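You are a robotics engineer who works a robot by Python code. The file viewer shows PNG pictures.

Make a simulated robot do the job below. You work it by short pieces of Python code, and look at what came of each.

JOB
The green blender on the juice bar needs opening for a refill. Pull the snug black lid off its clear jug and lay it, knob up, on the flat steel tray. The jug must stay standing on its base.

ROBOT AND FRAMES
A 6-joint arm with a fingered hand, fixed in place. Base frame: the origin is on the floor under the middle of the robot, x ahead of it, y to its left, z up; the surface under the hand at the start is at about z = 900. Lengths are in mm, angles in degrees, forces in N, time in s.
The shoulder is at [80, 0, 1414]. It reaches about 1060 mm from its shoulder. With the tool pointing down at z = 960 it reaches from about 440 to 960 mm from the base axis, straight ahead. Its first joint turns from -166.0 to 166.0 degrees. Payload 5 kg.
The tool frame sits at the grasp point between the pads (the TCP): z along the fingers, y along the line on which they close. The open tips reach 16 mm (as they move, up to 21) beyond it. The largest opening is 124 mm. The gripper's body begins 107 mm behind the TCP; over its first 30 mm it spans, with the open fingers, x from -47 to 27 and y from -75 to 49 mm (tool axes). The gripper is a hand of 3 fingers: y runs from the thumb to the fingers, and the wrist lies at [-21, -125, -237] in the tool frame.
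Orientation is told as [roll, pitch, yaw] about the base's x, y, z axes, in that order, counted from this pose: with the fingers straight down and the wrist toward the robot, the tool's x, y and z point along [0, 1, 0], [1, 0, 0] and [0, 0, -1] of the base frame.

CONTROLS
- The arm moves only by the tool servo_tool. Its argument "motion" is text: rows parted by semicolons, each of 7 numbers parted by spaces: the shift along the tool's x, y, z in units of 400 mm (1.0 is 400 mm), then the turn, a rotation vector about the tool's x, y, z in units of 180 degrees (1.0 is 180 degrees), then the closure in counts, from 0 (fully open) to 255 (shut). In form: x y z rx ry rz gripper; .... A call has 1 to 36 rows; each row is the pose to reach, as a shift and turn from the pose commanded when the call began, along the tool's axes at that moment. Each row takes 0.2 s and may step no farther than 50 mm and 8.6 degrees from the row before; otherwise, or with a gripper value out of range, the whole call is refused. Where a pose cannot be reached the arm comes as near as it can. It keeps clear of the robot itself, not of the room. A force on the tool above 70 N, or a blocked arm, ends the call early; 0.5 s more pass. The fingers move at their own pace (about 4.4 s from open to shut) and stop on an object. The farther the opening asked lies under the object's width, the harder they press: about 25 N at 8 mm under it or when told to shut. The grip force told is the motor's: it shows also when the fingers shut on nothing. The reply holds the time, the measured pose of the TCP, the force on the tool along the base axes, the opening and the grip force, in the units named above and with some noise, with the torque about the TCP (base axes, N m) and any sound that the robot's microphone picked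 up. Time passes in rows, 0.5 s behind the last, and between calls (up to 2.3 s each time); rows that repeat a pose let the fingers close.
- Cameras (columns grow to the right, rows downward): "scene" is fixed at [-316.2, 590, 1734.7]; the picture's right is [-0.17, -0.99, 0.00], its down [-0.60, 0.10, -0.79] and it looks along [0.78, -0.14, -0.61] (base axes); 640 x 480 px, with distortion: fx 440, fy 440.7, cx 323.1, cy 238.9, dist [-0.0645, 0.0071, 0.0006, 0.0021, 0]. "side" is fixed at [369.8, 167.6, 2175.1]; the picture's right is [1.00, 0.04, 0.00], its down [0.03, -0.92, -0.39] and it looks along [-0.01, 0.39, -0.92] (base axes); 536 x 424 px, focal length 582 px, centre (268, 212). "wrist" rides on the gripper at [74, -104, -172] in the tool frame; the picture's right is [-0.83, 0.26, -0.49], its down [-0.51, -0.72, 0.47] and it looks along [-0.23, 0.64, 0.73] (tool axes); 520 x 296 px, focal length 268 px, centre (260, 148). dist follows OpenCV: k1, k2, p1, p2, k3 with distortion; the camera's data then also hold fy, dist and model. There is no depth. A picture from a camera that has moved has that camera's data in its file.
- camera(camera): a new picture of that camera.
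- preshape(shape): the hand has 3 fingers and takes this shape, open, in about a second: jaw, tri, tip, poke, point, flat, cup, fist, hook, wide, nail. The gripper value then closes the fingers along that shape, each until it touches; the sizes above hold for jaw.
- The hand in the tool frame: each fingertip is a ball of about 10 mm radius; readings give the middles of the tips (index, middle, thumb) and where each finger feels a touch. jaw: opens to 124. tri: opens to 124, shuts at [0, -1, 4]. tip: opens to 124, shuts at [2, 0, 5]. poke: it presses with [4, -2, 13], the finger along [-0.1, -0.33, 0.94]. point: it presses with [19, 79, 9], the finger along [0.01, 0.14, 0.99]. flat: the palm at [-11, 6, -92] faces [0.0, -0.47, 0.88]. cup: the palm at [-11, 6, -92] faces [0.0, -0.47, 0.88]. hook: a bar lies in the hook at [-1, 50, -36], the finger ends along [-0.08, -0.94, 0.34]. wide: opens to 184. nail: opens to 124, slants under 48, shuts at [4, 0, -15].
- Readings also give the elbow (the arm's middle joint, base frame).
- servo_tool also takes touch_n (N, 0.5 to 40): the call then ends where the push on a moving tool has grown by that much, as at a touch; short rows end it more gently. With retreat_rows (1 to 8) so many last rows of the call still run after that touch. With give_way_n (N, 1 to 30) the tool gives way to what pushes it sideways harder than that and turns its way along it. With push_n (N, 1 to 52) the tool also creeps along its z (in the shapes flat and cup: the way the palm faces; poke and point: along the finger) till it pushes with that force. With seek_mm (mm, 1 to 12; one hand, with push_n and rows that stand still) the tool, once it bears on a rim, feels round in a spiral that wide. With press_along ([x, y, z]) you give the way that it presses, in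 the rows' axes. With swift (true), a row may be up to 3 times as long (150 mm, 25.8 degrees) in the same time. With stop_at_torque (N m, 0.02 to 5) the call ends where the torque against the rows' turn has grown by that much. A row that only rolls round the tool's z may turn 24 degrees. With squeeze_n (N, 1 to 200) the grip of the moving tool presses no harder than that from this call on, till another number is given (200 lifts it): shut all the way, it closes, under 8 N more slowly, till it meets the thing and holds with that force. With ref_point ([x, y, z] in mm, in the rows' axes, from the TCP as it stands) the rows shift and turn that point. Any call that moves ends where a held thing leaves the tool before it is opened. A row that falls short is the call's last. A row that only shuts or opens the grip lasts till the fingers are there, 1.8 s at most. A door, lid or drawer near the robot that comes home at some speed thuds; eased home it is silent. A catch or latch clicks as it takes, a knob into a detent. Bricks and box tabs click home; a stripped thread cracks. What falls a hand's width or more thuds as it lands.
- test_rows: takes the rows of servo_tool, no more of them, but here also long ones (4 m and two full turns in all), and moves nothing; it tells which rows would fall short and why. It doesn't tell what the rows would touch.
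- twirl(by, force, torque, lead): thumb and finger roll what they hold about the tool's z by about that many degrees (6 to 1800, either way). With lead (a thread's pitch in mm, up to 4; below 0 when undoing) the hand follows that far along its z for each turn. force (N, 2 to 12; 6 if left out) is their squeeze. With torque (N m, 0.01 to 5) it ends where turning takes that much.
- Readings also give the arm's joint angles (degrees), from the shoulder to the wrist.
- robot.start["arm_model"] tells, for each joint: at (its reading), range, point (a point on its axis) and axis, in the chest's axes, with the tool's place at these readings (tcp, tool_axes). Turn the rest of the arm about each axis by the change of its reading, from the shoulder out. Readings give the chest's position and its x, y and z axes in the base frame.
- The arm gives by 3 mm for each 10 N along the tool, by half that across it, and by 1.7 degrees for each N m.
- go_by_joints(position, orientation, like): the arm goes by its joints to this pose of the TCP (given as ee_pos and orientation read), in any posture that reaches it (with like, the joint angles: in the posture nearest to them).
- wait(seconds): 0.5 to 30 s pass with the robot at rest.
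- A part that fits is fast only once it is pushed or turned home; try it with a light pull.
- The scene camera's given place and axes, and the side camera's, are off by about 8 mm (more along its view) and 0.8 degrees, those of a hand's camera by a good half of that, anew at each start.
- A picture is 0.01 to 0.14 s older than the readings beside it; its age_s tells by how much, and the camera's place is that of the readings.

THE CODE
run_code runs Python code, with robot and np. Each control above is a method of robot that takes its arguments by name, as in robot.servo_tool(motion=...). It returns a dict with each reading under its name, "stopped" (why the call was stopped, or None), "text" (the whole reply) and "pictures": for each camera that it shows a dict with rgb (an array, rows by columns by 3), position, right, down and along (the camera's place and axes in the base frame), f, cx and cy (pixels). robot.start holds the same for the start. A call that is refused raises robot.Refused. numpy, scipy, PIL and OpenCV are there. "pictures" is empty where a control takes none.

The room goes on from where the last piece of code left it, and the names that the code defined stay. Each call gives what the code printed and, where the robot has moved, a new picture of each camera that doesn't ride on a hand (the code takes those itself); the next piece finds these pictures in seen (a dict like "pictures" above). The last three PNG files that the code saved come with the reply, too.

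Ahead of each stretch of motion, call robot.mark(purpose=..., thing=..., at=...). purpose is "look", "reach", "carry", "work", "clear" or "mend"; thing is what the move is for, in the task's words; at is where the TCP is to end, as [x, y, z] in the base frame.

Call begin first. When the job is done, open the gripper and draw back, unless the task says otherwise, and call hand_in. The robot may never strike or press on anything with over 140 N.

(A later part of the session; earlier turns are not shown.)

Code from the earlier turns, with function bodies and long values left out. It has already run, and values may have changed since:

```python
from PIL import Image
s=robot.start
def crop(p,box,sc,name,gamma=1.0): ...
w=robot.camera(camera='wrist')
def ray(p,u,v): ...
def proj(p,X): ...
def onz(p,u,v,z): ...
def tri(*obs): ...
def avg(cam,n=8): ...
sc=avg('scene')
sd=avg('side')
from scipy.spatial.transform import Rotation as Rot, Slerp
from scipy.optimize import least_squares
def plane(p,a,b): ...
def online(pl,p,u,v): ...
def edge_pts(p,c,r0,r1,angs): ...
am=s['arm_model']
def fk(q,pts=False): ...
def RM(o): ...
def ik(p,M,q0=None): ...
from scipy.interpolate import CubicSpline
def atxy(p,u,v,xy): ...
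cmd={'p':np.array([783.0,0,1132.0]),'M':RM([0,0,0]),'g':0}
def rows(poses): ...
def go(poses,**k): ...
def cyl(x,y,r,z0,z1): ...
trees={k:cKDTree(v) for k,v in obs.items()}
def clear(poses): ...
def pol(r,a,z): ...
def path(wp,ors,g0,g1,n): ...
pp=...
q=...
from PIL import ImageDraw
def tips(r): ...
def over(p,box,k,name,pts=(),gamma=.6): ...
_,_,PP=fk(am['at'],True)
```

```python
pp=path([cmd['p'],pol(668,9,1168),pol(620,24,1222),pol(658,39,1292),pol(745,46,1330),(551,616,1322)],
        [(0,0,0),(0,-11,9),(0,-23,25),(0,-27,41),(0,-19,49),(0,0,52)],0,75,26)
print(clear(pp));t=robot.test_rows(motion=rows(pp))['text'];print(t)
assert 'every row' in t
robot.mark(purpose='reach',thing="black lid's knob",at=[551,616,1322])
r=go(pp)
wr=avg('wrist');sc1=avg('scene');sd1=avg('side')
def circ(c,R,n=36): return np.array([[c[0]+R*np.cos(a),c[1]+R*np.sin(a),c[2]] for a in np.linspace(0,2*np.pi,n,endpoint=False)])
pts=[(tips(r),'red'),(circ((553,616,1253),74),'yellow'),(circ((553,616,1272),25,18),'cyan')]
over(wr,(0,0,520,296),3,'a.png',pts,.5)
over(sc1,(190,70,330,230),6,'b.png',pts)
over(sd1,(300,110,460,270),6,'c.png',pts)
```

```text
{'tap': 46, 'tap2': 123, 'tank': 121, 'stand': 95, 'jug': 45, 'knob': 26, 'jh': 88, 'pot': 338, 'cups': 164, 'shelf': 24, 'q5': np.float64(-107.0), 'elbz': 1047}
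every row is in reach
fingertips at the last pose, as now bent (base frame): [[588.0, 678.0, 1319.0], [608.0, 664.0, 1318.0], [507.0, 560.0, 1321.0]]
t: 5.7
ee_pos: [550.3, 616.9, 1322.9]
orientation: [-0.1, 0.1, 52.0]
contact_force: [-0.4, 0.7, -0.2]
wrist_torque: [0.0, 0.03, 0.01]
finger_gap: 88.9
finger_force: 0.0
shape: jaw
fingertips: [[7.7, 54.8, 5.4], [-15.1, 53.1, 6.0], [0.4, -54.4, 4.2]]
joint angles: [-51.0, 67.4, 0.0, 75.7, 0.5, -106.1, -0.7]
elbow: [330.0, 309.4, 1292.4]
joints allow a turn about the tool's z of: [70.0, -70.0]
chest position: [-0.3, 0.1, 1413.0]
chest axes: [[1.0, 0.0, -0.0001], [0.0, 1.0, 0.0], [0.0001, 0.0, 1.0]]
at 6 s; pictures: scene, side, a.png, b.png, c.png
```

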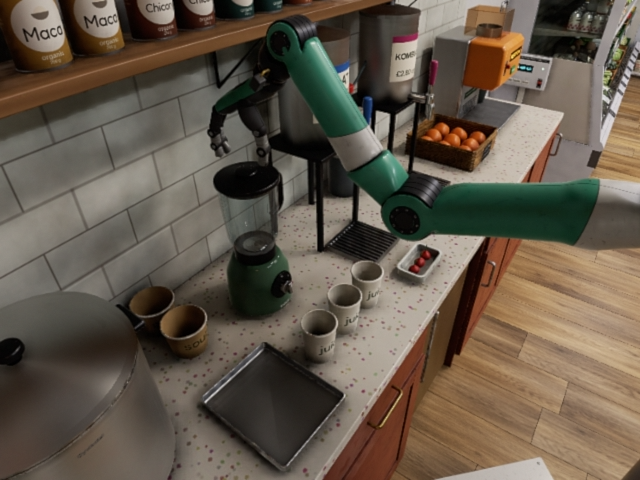

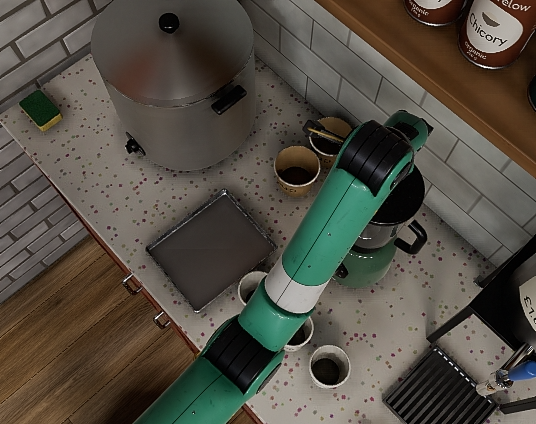

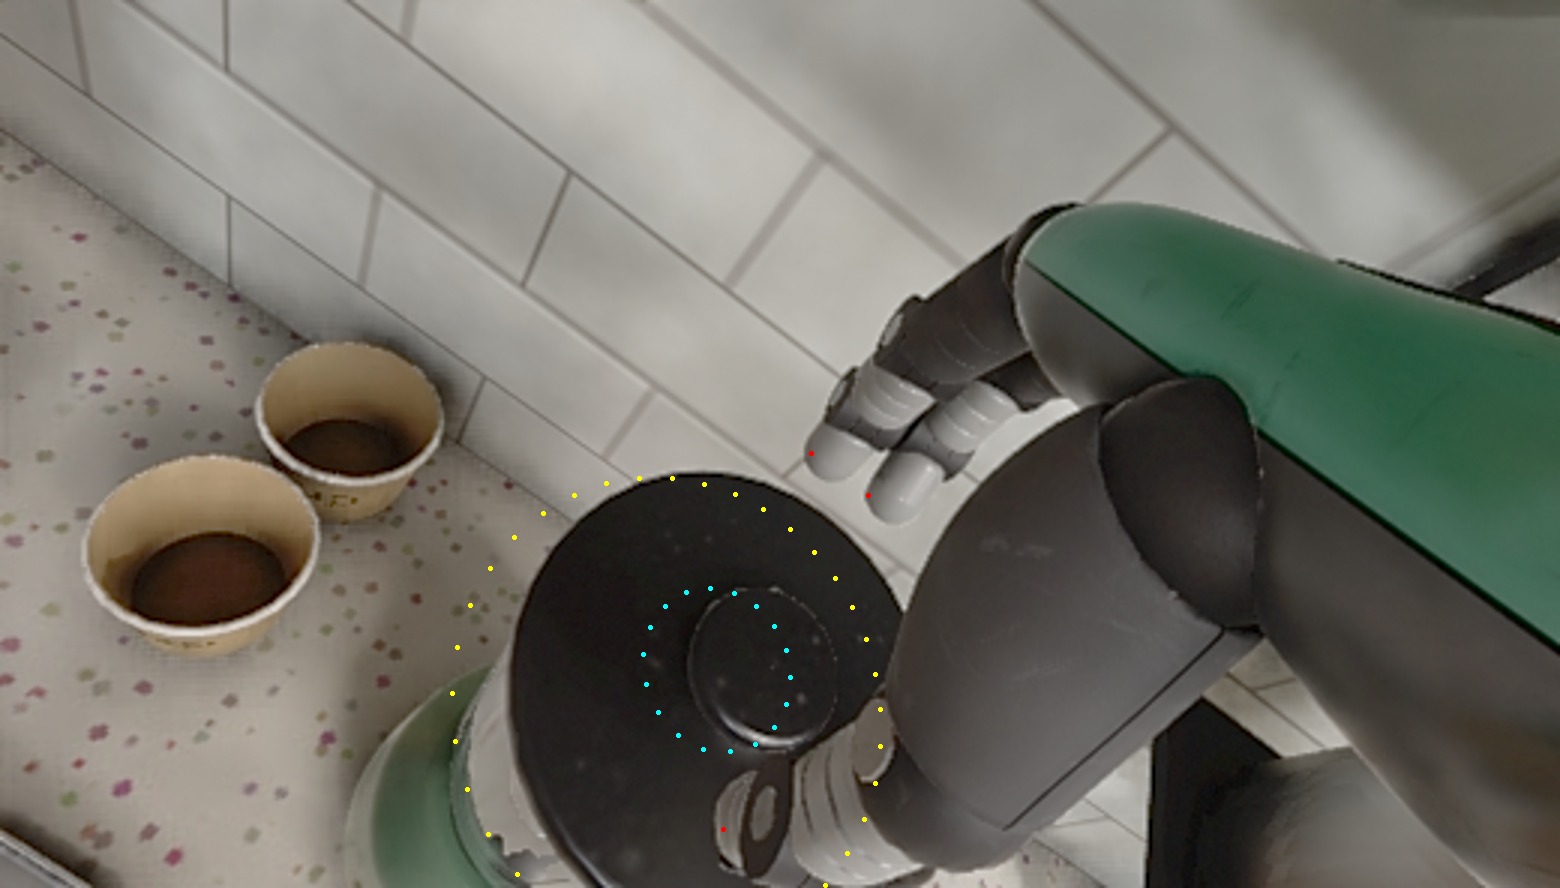

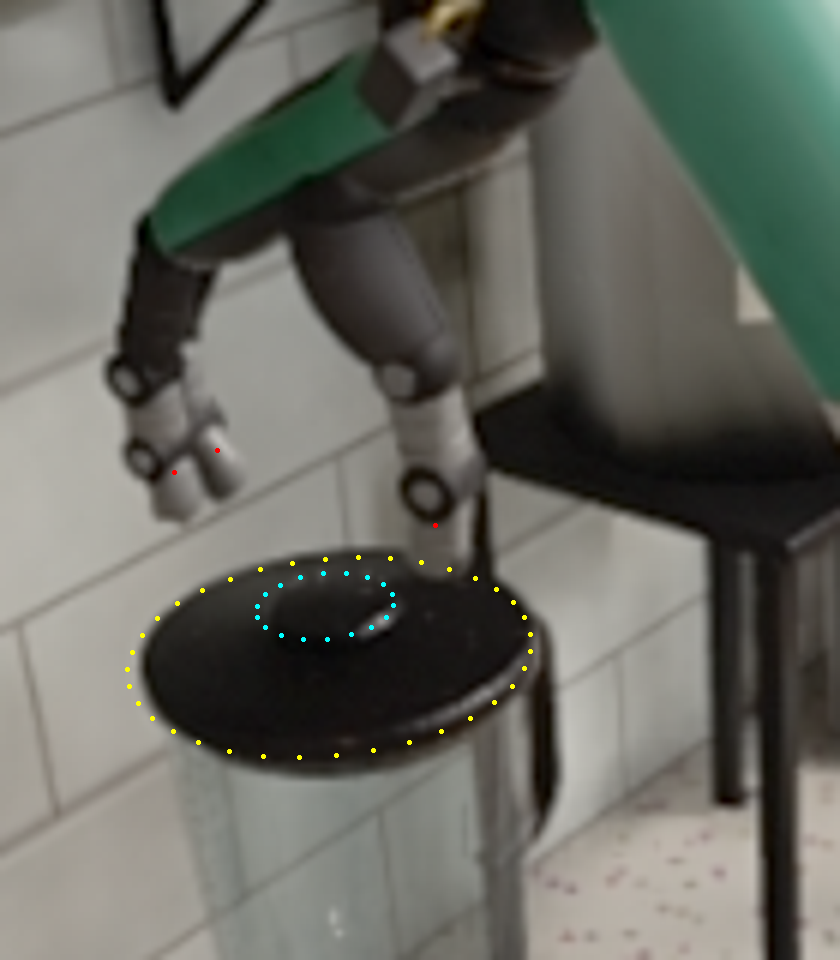

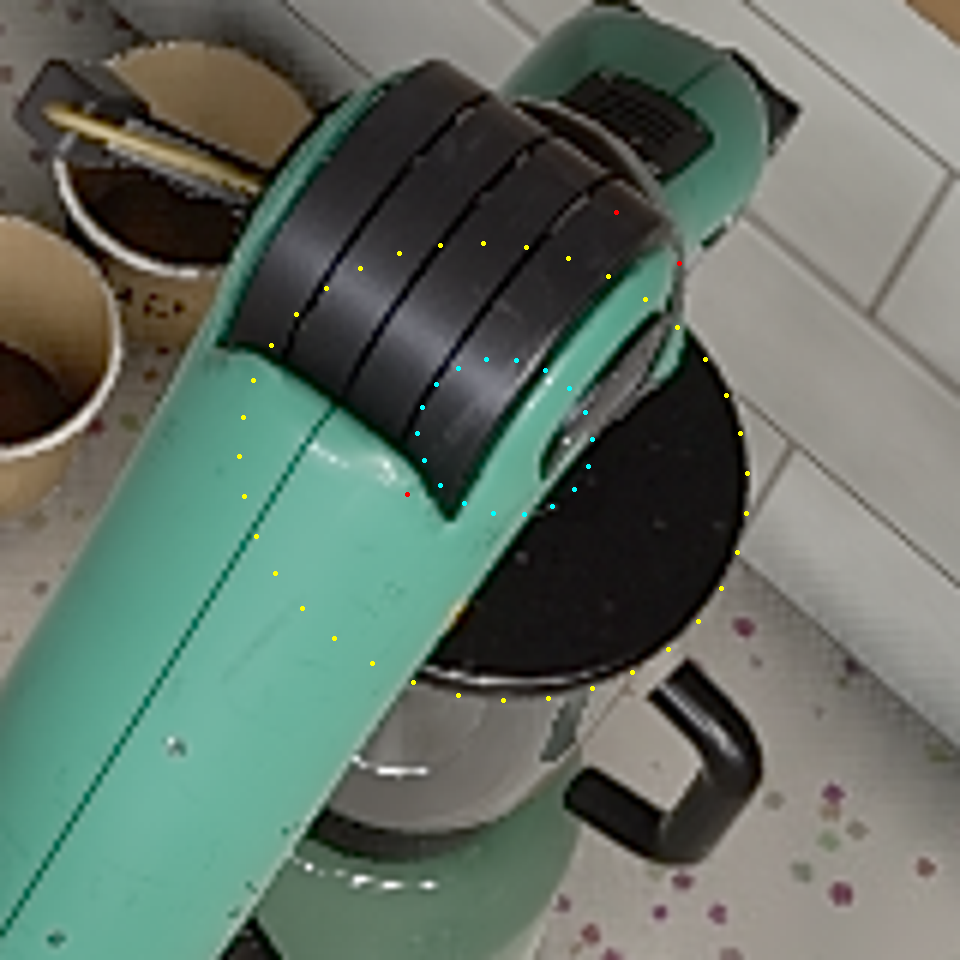

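```python
crop(wr,(220,120,340,296),6,'a.png',.55)
crop(sc1,(200,120,290,200),11,'b.png',.55)
w0=w['pictures']['wrist']
crop(w0,(160,80,340,200),6,'c.png',.6)
```

```text
at 6 s; pictures: a.png, b.png, c.png
```

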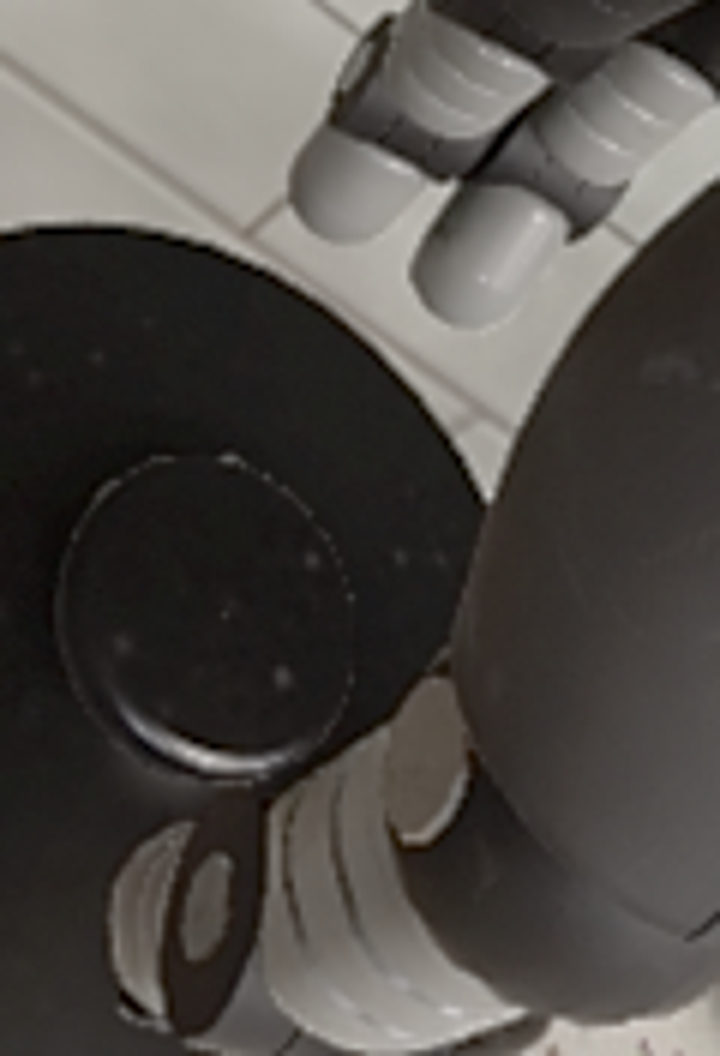

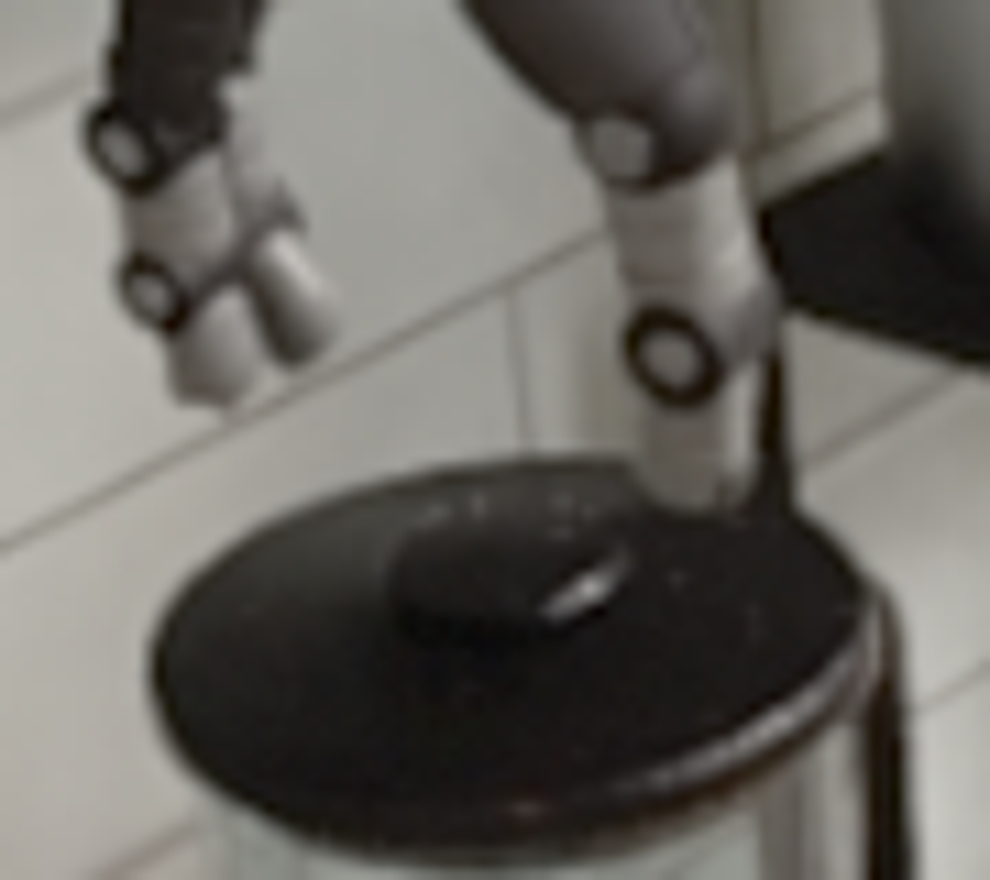

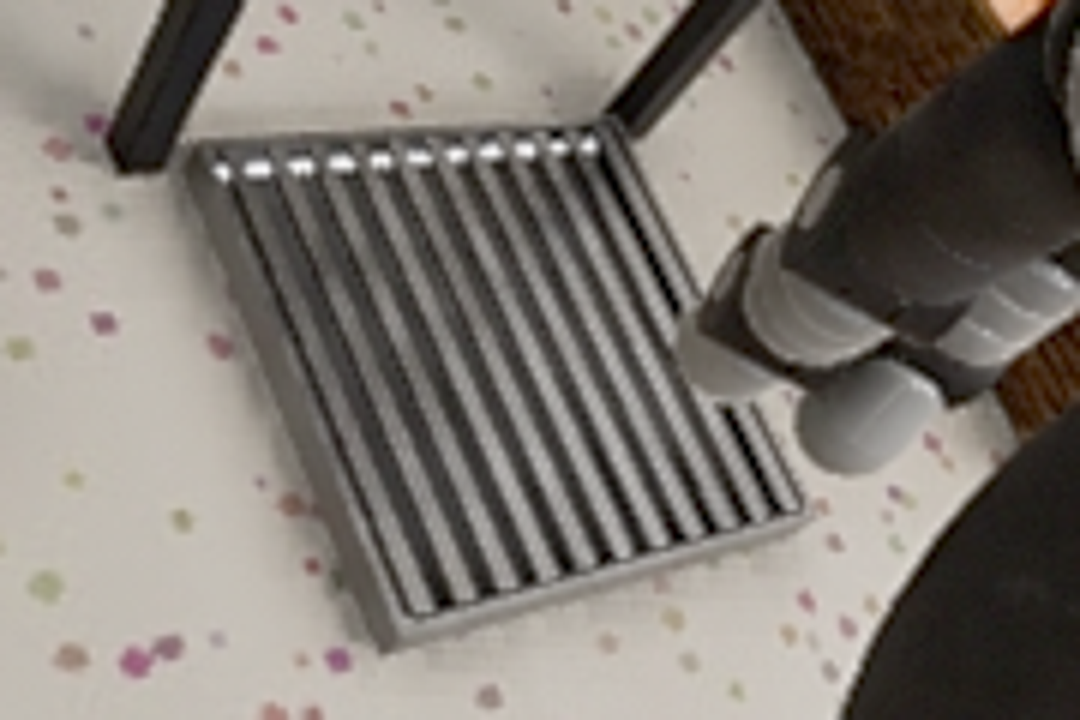

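```python
r1=r
def adj(p,x):
    B=np.array([p['right'],p['down'],p['along']]).T
    B2=B@Rot.from_rotvec(np.radians(x[3:])).as_matrix()
    q=dict(p);q['position']=p['position']+B@x[:3];q['right'],q['down'],q['along']=B2.T;return q
T0,T1=tips(s),tips(r1)
known=[('wr',T1[0],(220+345/6,120+188/6)),('wr',T1[1],(220+466/6,120+274/6)),
 ('w0',T0[0],(160+730/6,80+350/6)),('w0',T0[1],(160+851/6,80+422/6)),
 ('sc',T1[0],(200+215/11,120+363/11)),('sc',T1[1],(200+300/11,120+322/11)),('sc',T1[2],(200+692/11,120+462/11)),
 ('sc',T0[0],(420+115/5,70+411/5)),('sc',T0[1],(420+152/5,70+410/5)),('sc',T0[2],(420+227/5,70+514/5))]
free={'cupA':([413,793,977],[('sc',(367/2,644/2)),('sd',(594/2,333/2)),('wr',(201/3,547/3))]),
 'cupB':([494,878,975],[('sc',(304/2,603/2)),('sd',(664/2,273/2)),('wr',(350/3,415/3))]),
 't1':([370,616,912],[('sc',(530/2,684/2)),('sd',(555/2,494/2))]),
 't2':([202,457,912],[('sc',(691/2,791/2)),('sd',(393/2,626/2))]),
 't3':([70,602,912],[('sc',(567/2,943/2)),('sd',(291/2,497/2))]),
 't4':([243,760,912],[('sc',(401/2,802/2)),('sd',(449/2,375/2))]),
 'c1':([336,489,1001],[('sc',(639/2,645/2)),('sd',(516/2,580/2))]),
 'c2':([409,416,1001],[('sc',(690/2,591/2)),('sd',(587/2,654/2))]),
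 'c3':([484,343,1001],[('sc',(735/2,542/2)),('sd',(660/2,731/2))]),
 'pk':([141,970,1244],[('sc',(17/2,697/2)),('sd',(338/2,44/2))]),
 'd1':([900,10,912],[('sc',(864/2,402/2)),('w0',(160+395/6,80+632/6))]),
 'd2':([1010,-100,912],[('sc',(900/2,363/2)),('w0',(160+815/6,80+513/6))]),
 'd3':([1000,110,912],[('sc',(781/2,375/2)),('w0',(160+187/6,80+143/6))]),
 'knob':([553,616,1272],[('sc',(200+508/11,120+560/11)),('sd',(335+48.8,142+39.6)),('wr',(220+206/6,120+610/6))])}
names=list(free)
E={'sd':edge_pts(sd,(382.5,186.5),33,46,np.arange(180,370,15))+.5,
   'wr':np.array([(512/3,680/3),(520/3,603/3),(550/3,545/3),(600/3,498/3),(660/3,475/3),(220+90/6,120+226/6),(220+240/6,120+252/6),(220+380/6,120+343/6),(220+480/6,120+490/6)]),
   'sc':np.array([(200+145/11,120+670/11),(200+200/11,120+570/11),(200+300/11,120+505/11),(200+430/11,120+467/11),(200+560/11,120+455/11)])}
def cams(x): return {'sc':adj(sc,x[0:6]),'sd':adj(sd,x[6:12]),'wr':adj(wr,x[12:18]),'w0':adj(w0,x[12:18])}
def F(x):
    C=cams(x);X=x[20:].reshape(-1,3);D=dict(zip(names,X));res=[]
    for c,Xk,uv in known: res+=list((proj(C[c],Xk)[0]-uv)/(1.5 if c[0]=='w' else .7))
    for n in names:
        for c,uv in free[n][1]: res+=list((proj(C[c],D[n])[0]-uv)/(1.0 if c[0]=='w' else .7))
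    for c,e in E.items():
        for uv in e: res.append((np.linalg.norm(onz(C[c],*uv,x[18])[:2]-D['knob'][:2])-x[19])/(3 if c=='sc' else 1.5))
    for g in (['t1','t2','t3','t4'],['c1','c2','c3'],['cupA','cupB'],['d1','d2','d3']):
        z=np.array([D[n][2] for n in g]);res+=list(z-z.mean())
    res+=list(x[:18]/np.array([5,5,10,.5,.5,.5]*2+[3,3,6,.3,.3,.3]))
    return np.array(res)
f=least_squares(F,np.r_[np.zeros(18),1253,74,np.concatenate([free[n][0] for n in names])])
print(f.x[:18].reshape(3,6),f.x[18:20],np.sqrt((f.fun**2).mean()),f.fun[:20]);D=dict(zip(names,f.x[20:].reshape(-1,3)))
for n in names: print(n,D[n])
sig=np.sqrt(np.diag(np.linalg.inv(f.jac.T@f.jac)));print(sig[-3:],sig[18:20])
CX=f.x[:18];C=cams(f.x)
print([np.linalg.norm(onz(C['wr'],220+u/6,120+v/6,D['knob'][2])-D['knob']).round(1) for u,v in[(57,610),(200,455),(354,620),(230,780),(100,500),(320,740)]])
print('knob in tool',RM(r1['orientation']).T@(D['knob']-r1['ee_pos']))
```

```text
[[ -1.11  -3.51  -3.37   0.28  -0.11   0.37]
 [  4.31  -1.72 -13.55  -0.11  -0.07  -0.02]
 [ -5.48  -0.18  -0.08   0.11  -0.15   0.35]] [1265.6    73.18] 0.5041937210277637 [-0.64 -0.   -1.25 -0.37  0.78 -0.67  1.07 -0.07  0.39  0.23 -0.38  0.2
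  0.44 -0.52  0.01  0.24 -0.1  -0.03  0.32  0.74]
cupA [416.66 794.31 981.31]
cupB [498.62 876.88 981.24]
t1 [379.   615.49 917.54]
t2 [205.04 456.32 917.32]
t3 [ 70.84 603.16 916.39]
t4 [245.41 762.19 917.22]
c1 [ 340.4   488.91 1004.16]
c2 [ 415.43  414.58 1003.78]
c3 [ 489.78  340.43 1003.97]
pk [ 142.77  970.68 1254.22]
d1 [902.38  -4.22 918.18]
d2 [1020.56 -122.03  918.19]
d3 [1016.38  113.6   918.32]
knob [ 557.52  613.58 1279.08]
[2.35 0.98 2.29] [2.22 0.77]
[np.float64(25.4), np.float64(25.0), np.float64(25.9), np.float64(24.3), np.float64(23.9), np.float64(25.1)]
knob in tool [-7.66  1.91 43.83]
at 6 s; pictures: none, as the robot has not moved
```

```python
Mg=RM([0,0,52]);G=np.array([555.6,613.6])
zs=[1318,1313,1308,1303,1298,1294,1290,1287.5]+list(np.arange(1286,1271,-1.0))
pp=[]
for i,z in enumerate(zs):
    a=min(1,(i+1)/4);xy=cmd['p'][:2]*(1-a)+G*a
    pp.append((np.r_[xy,z],Mg,75+(118-75)*min(1,(i+1)/7)))
robot.mark(purpose='reach',thing="black lid's knob",at=[555.6,613.6,1281])
r=go(pp,touch_n=2.5);print(r['stopped'])
wr2=avg('wrist',4);sc2=avg('scene',4)
crop(wr2,(130,60,420,296),4,'a.png',.5);crop(sc2,(195,120,305,220),9,'b.png',.55)
```

```text
t: 9.1
ee_pos: [556.5, 613.7, 1283.6]
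orientation: [-0.1, -0.1, 52.0]
contact_force: [0.4, 0.9, 0.7]
wrist_torque: [-0.02, 0.01, -0.01]
finger_gap: 66.4
finger_force: 0.0
shape: jaw
fingertips: [[8.9, 42.0, 4.3], [-15.7, 42.9, 5.2], [0.8, -44.1, 4.2]]
touch: [-, [-8.9, 40.8, 16.1], [4.5, -50.3, 16.9]]
joint angles: [-50.4, 63.2, 0.0, 77.5, 0.8, -103.6, -1.1]
elbow: [324.8, 297.8, 1261.5]
joints allow a turn about the tool's z of: [90.0, -70.0]
chest position: [-0.4, 0.1, 1413.0]
chest axes: [[1.0, 0.0, 0.0], [0.0, 1.0, 0.0], [0.0, 0.0, 1.0]]
stopped in row 14: the force on the tool changed by as much as was asked; the commanded pose now lies on the row's line, as far along as the tool got
stopped in row 14: the force on the tool changed by as much as was asked; the commanded pose now lies on the row's line, as far along as the tool got
at 9 s; pictures: scene, side, a.png, b.png
```

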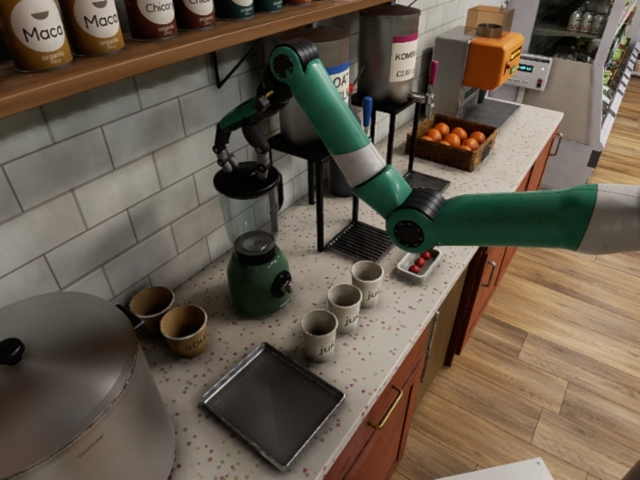

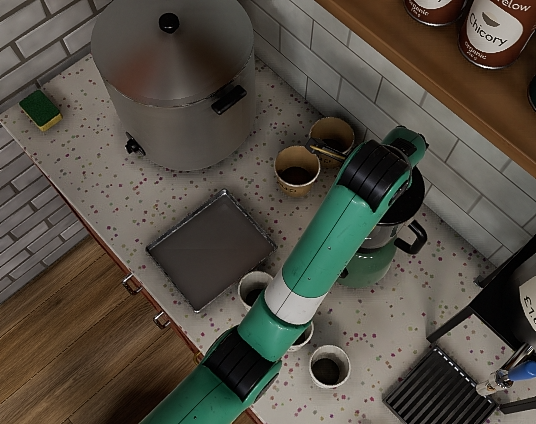

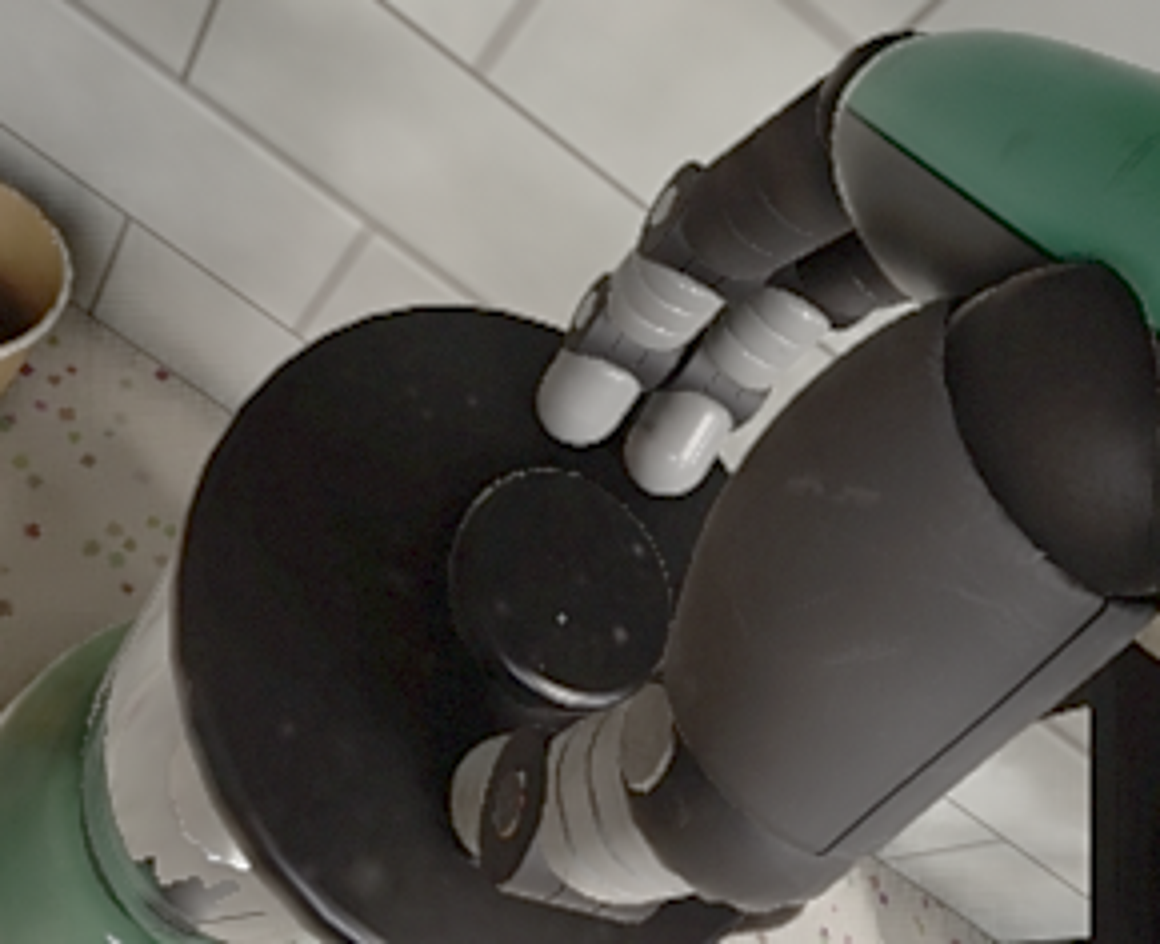

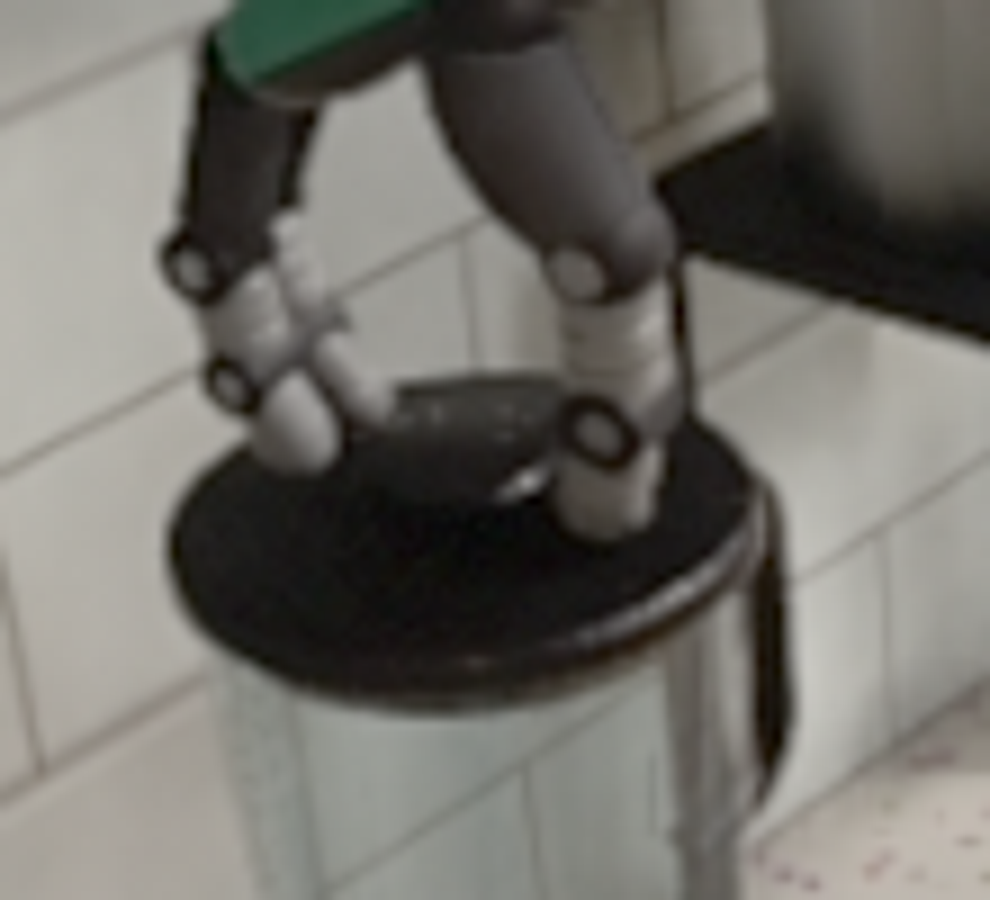

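```python
r2=r
W2=adj(wr2,CX[12:18])
uv=(130+560/4,60+586/4)
print(tri((W2,*uv),(C['wr'],220+206/6,120+610/6)))
for z in (1277,1280,1283):
    K=onz(W2,*uv,z);print(K,RM(r2['orientation']).T@(K-r2['ee_pos']),[np.linalg.norm(onz(W2,130+u/4,60+v/4,z)-K).round(1) for u,v in[(449,580),(540,467),(668,600),(580,706)]])
e=np.array([(178,600),(205,465),(290,353),(430,305),(550,325),(200,760)])/4+[130,60]
Wp=np.array([onz(W2,*q,1264) for q in e])
print(least_squares(lambda x:np.hypot(Wp[:,0]-x[0],Wp[:,1]-x[1])-x[2],[553,614,70]).x)
```

```text
(array([ 562.5,  616. , 1269.3]), [0.6, 0.6])
[ 556.58  614.97 1277.  ] [0.73 1.04 6.6 ] [np.float64(24.9), np.float64(25.9), np.float64(26.8), np.float64(23.5)]
[ 554.39  614.38 1280.  ] [ 2.08 -0.77  3.6 ] [np.float64(24.4), np.float64(25.5), np.float64(26.4), np.float64(23.1)]
[ 552.21  613.79 1283.  ] [ 3.44 -2.58  0.59] [np.float64(24.0), np.float64(25.1), np.float64(25.9), np.float64(22.7)]
[558.16 613.77  74.4 ]
at 9 s; pictures: none, as the robot has not moved
```

```python
cmd['M']=Mg
robot.mark(purpose='reach',thing="black lid's knob",at=list(cmd['p']))
r=go([(cmd['p'],Mg,255)]*3)
wr3=avg('wrist',4);sc3=avg('scene',4)
crop(wr3,(130,60,420,296),4,'a.png',.5);crop(sc3,(195,120,305,220),9,'b.png',.55)
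```

```text
t: 11.0
ee_pos: [556.3, 613.9, 1283.7]
orientation: [-0.2, 0.0, 52.0]
contact_force: [0.1, 0.7, 0.5]
mean force: [0.08, 0.06, 1.1]
wrist_torque: [0.03, -0.01, 0.04]
finger_gap: 41.3
finger_force: 24.9
shape: jaw
fingertips: [[8.9, 29.6, 5.0], [-15.7, 28.9, 5.2], [-0.2, -34.2, 2.8]]
touch: [[8.1, 24.0, 6.6], [-12.9, 21.0, 4.8], [0.1, -25.3, 4.9]]
joint angles: [-50.4, 63.2, 0.0, 77.5, 0.9, -103.6, -1.1]
elbow: [324.8, 297.8, 1261.5]
joints allow a turn about the tool's z of: [90.0, -70.0]
chest position: [-0.4, 0.1, 1413.0]
chest axes: [[1.0, 0.0, 0.0], [0.0, 1.0, -0.0001], [0.0, 0.0001, 1.0]]
at 11 s; pictures: scene, side, a.png, b.png
```

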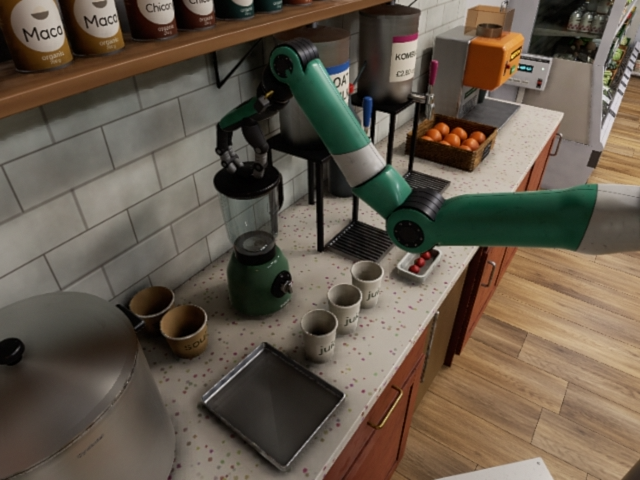

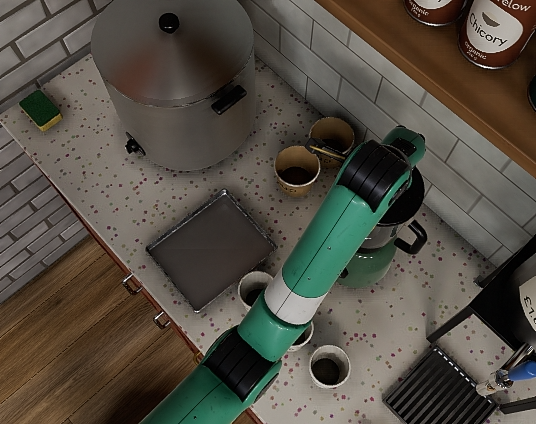

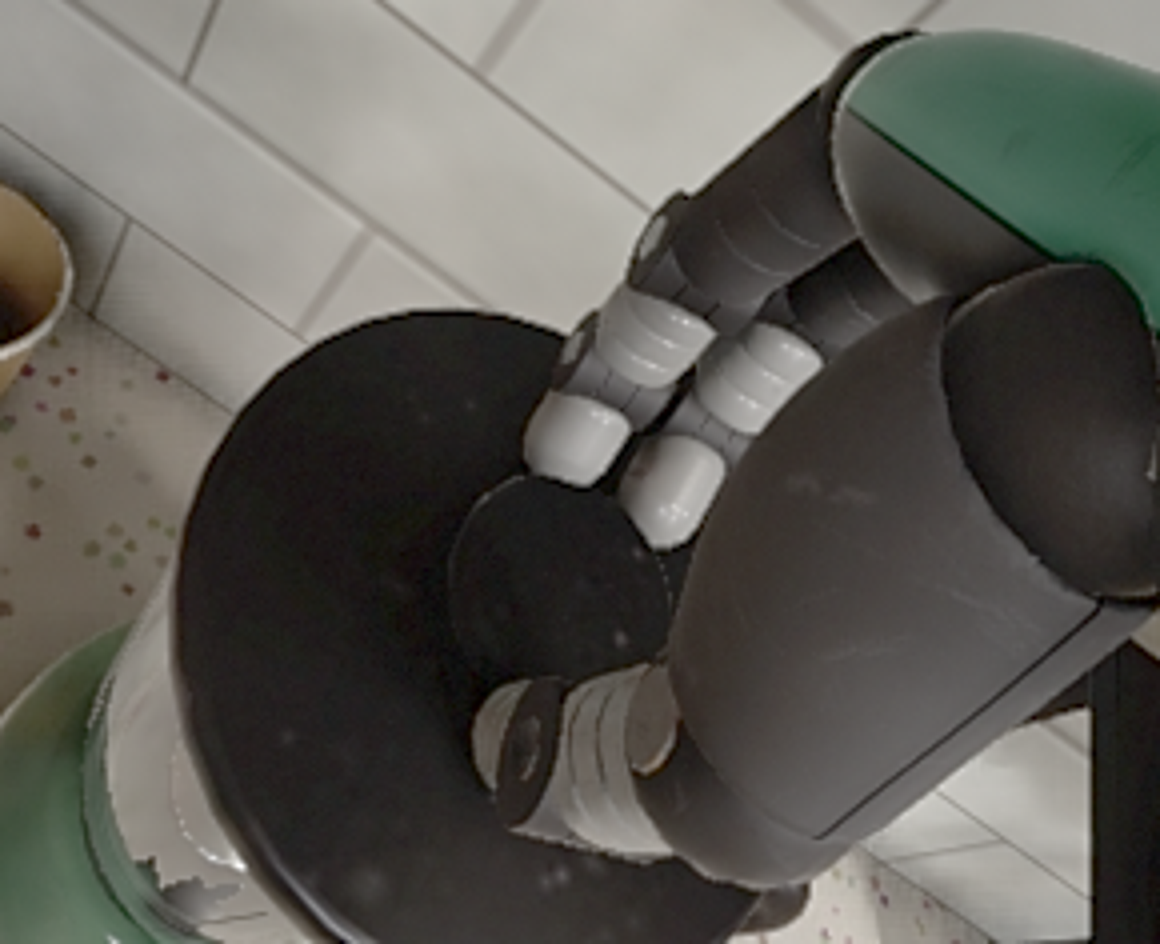

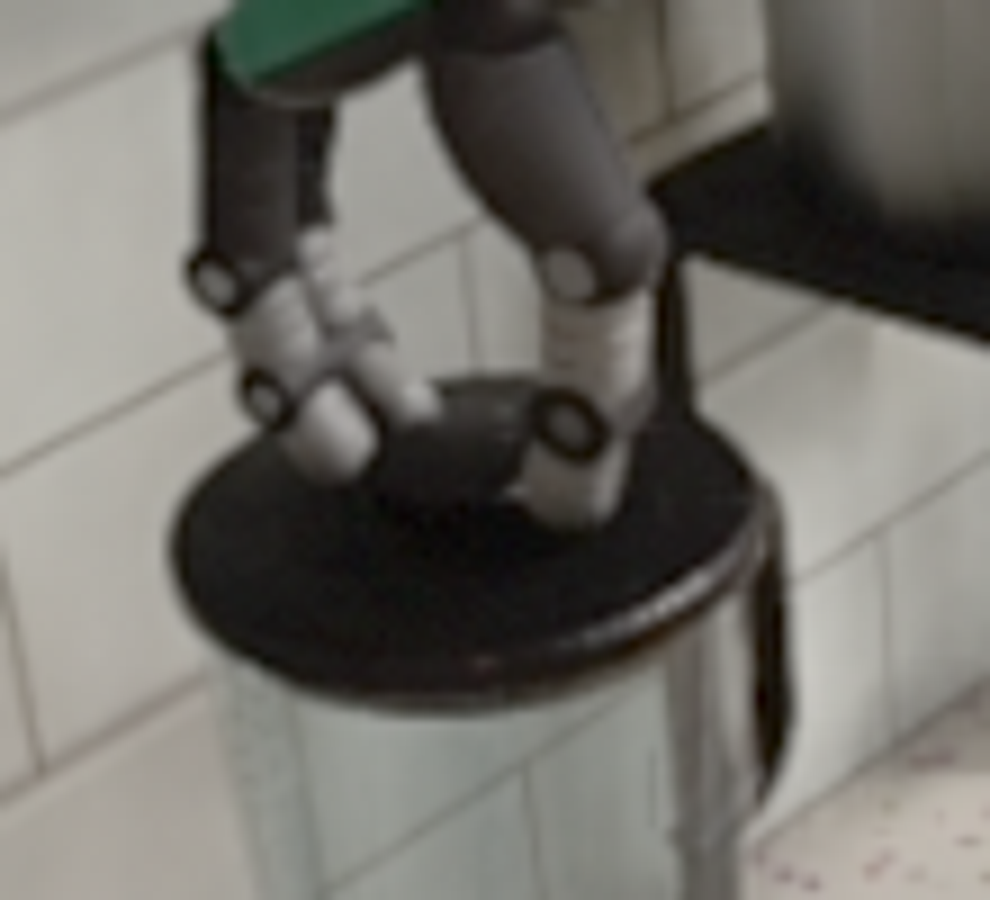

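```python
p0=cmd['p'].copy()
robot.mark(purpose='work',thing="black lid",at=list(p0+[0,0,10]))
r=go([(p0+[0,0,d],Mg,255) for d in (0.8,1.8,3,4.4,5.8,7.2,8.6,10)])
wr4=avg('wrist',4);sc4=avg('scene',4)
crop(wr4,(130,60,420,296),4,'a.png',.5)
crop(sc3,(195,130,305,320),5,'b.png',.55);crop(sc4,(195,130,305,320),5,'c.png',.55)
```

```text
t: 13.0
ee_pos: [555.9, 613.7, 1293.8]
orientation: [-0.1, 0.0, 51.9]
contact_force: [0.0, 0.0, -1.0]
wrist_torque: [-0.01, 0.02, -0.01]
finger_gap: 41.4
finger_force: 24.5
shape: jaw
fingertips: [[8.9, 29.6, 5.0], [-14.8, 27.6, 5.1], [-0.1, -34.0, 3.8]]
touch: [[7.8, 24.0, 5.4], [-11.4, 21.6, 3.9], [1.2, -25.8, 4.1]]
joint angles: [-50.4, 64.3, 0.0, 76.9, 0.8, -104.2, -1.1]
elbow: [330.6, 301.2, 1270.9]
joints allow a turn about the tool's z of: [90.0, -70.0]
chest position: [-0.3, 0.1, 1413.0]
chest axes: [[1.0, 0.0, -0.0001], [0.0, 1.0, -0.0001], [0.0001, 0.0001, 1.0]]
at 13 s; pictures: scene, side, a.png, b.png, c.png
```

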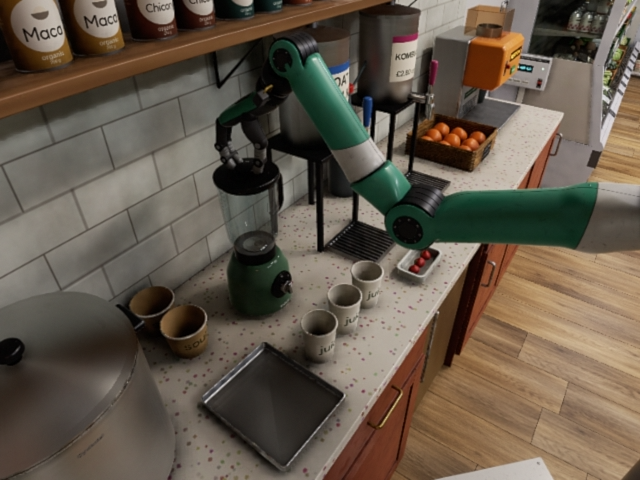

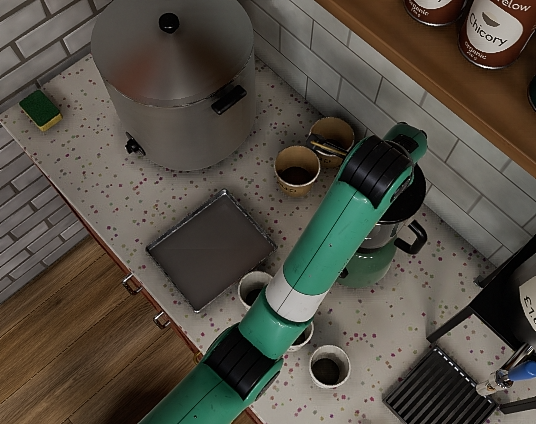

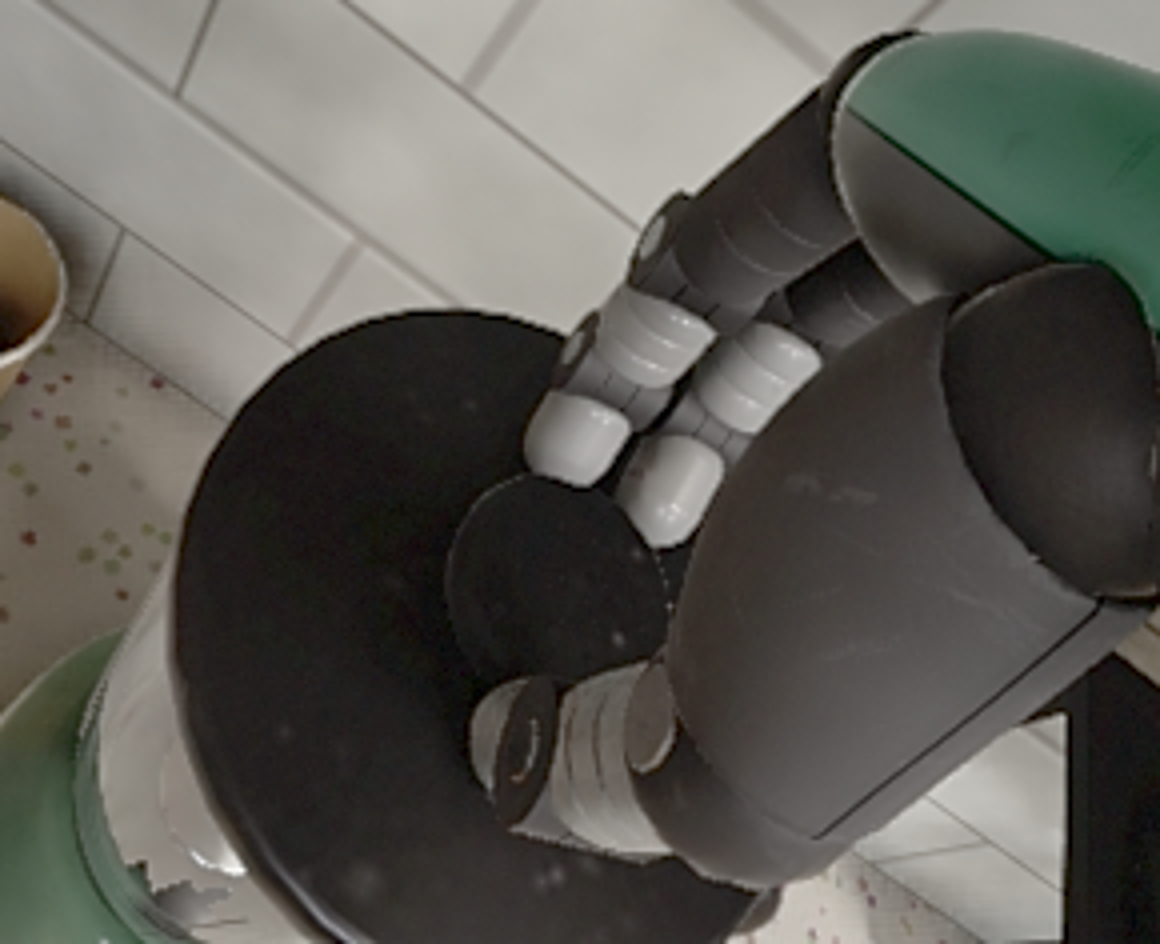

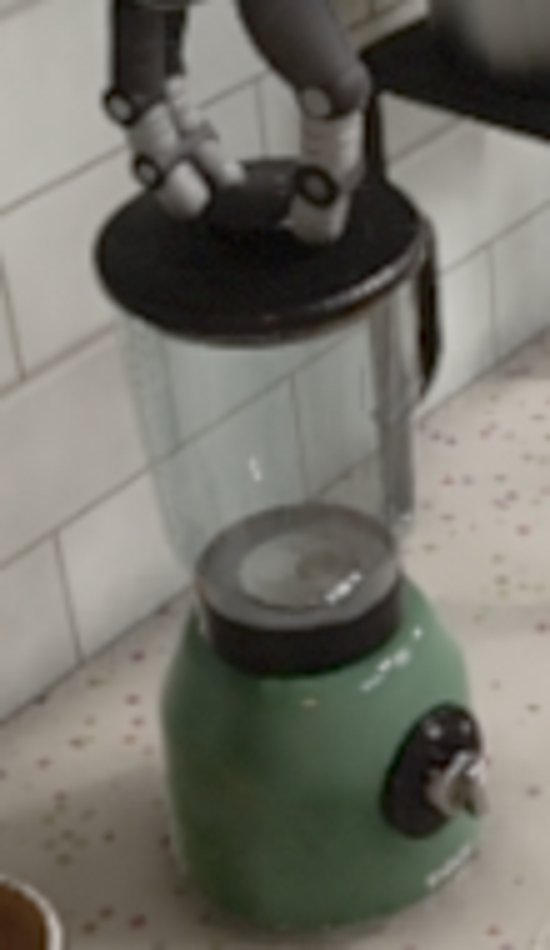

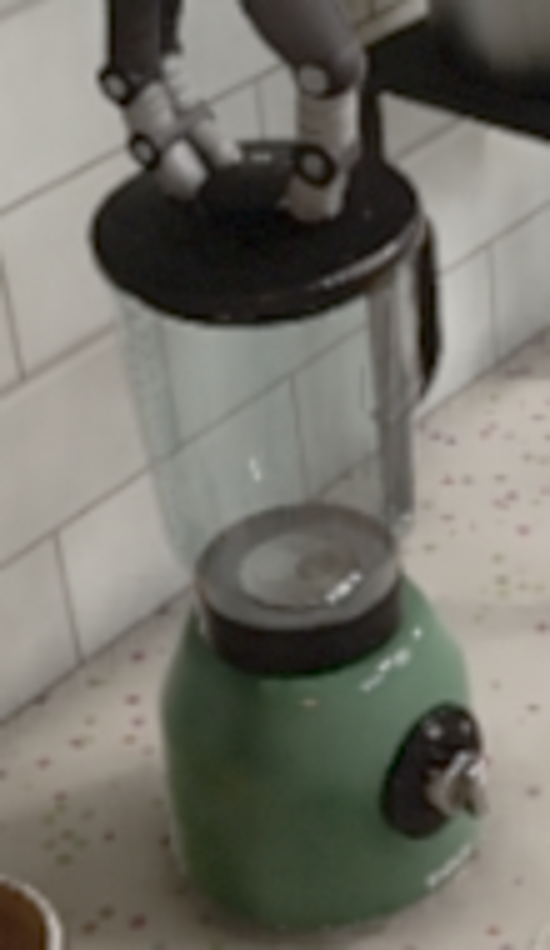

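```python
from scipy.interpolate import BSpline
TC=np.mean([D[k] for k in('t1','t2','t3','t4')],0);print(TC)
def bpath(ctrl,g0,g1,n):
    ctrl=np.array(ctrl,float);m=len(ctrl);kn=np.r_[[0]*3,np.linspace(0,1,m-2),[1]*3]
    Q=BSpline(kn,ctrl,3)(np.linspace(0,1,600));d=np.r_[0,np.cumsum(np.linalg.norm(np.diff(Q[:,:3],axis=0),axis=1))];d/=d[-1]
    t=np.arange(1,n+1)/n;u=t*t*(3-2*t)
    S=np.stack([np.interp(u,d,Q[:,j]) for j in range(6)],1)
    return [(a[:3],RM(a[3:]),g0+(g1-g0)*b) for a,b in zip(S,t)]
c=cmd['p']
pp=bpath([(*c,0,0,52),(c[0],c[1],1315,0,0,52),(c[0],c[1],1338,0,0,52),(480,660,1340,0,-2,56),(375,695,1320,0,-6,62),(280,665,1180,0,-2,68),(225,609,1060,0,0,70),(225,609,968,0,0,70)],255,255,26)
q=None
for p,M,g in pp:
    q,e=ik(p,M,q)
    L=np.r_[circ((-1,-1,17),75),circ((-1,-1,45),70)]@M.T+p
    print(p.round(),q[5],{k:round(trees[k].query(L)[0].min()) for k in('jug','pot','cups')},round(L[:,2].min()),round(np.linalg.norm(p[:2]-c[:2])))
print(clear(pp));print(robot.test_rows(motion=rows(pp))['text'])
```

```text
[225.07 609.29 917.12]
[ 556.  614. 1296.] -104.4 {'jug': 4, 'pot': 298, 'cups': 283} 1251 0
[ 556.  614. 1304.] -104.8 {'jug': 5, 'pot': 300, 'cups': 290} 1259 0
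[ 555.  614. 1316.] -105.5 {'jug': 17, 'pot': 301, 'cups': 301} 1271 1
[ 548.  619. 1330.] -106.3 {'jug': 30, 'pot': 295, 'cups': 312} 1285 10
[ 532.  629. 1336.] -106.7 {'jug': 36, 'pot': 277, 'cups': 316} 1290 29
[ 511.  640. 1338.] -107.0 {'jug': 37, 'pot': 255, 'cups': 313} 1292 53
[ 487.  653. 1337.] -107.1 {'jug': 36, 'pot': 230, 'cups': 309} 1290 79
[ 461.  664. 1335.] -107.1 {'jug': 32, 'pot': 202, 'cups': 303} 1286 109
[ 432.  675. 1328.] -107.1 {'jug': 27, 'pot': 174, 'cups': 294} 1279 139
[ 402.  682. 1316.] -107.1 {'jug': 26, 'pot': 146, 'cups': 280} 1266 169
[ 373.  684. 1297.] -107.1 {'jug': 47, 'pot': 122, 'cups': 261} 1247 196
[ 349.  682. 1273.] -107.0 {'jug': 65, 'pot': 105, 'cups': 236} 1222 219
[ 327.  677. 1245.] -106.8 {'jug': 85, 'pot': 93, 'cups': 209} 1195 238
[ 307.  670. 1216.] -106.4 {'jug': 102, 'pot': 90, 'cups': 181} 1167 255
[ 290.  661. 1187.] -105.8 {'jug': 118, 'pot': 89, 'cups': 153} 1139 271
[ 274.  650. 1158.] -104.9 {'jug': 132, 'pot': 93, 'cups': 125} 1111 285
[ 260.  640. 1130.] -103.6 {'jug': 145, 'pot': 98, 'cups': 100} 1084 298
[ 248.  631. 1103.] -101.9 {'jug': 155, 'pot': 102, 'cups': 77} 1056 308
[ 240.  623. 1076.] -99.8 {'jug': 164, 'pot': 107, 'cups': 59} 1030 317
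[ 233.  617. 1050.] -97.3 {'jug': 170, 'pot': 112, 'cups': 51} 1005 323
[ 229.  613. 1027.] -94.7 {'jug': 174, 'pot': 114, 'cups': 46} 982 327
[ 227.  611. 1007.] -92.3 {'jug': 177, 'pot': 116, 'cups': 46} 962 330
[226. 610. 991.] -90.1 {'jug': 178, 'pot': 117, 'cups': 45} 946 331
[225. 609. 978.] -88.5 {'jug': 179, 'pot': 118, 'cups': 45} 933 331
[225. 609. 971.] -87.4 {'jug': 179, 'pot': 117, 'cups': 45} 926 332
[225. 609. 968.] -87.0 {'jug': 179, 'pot': 117, 'cups': 45} 923 332
{'tap': 250, 'tap2': 638, 'tank': 176, 'stand': 182, 'jug': 21, 'knob': 3, 'jh': 65, 'pot': 83, 'cups': 64, 'shelf': 28, 'q5': np.float64(-107.1), 'elbz': 1033}
every row is in reach
fingertips at the last pose, as now bent (base frame): [[226.0, 641.0, 964.0], [248.0, 631.0, 964.0], [213.0, 578.0, 965.0]]
at 13 s; pictures: scene, side
```

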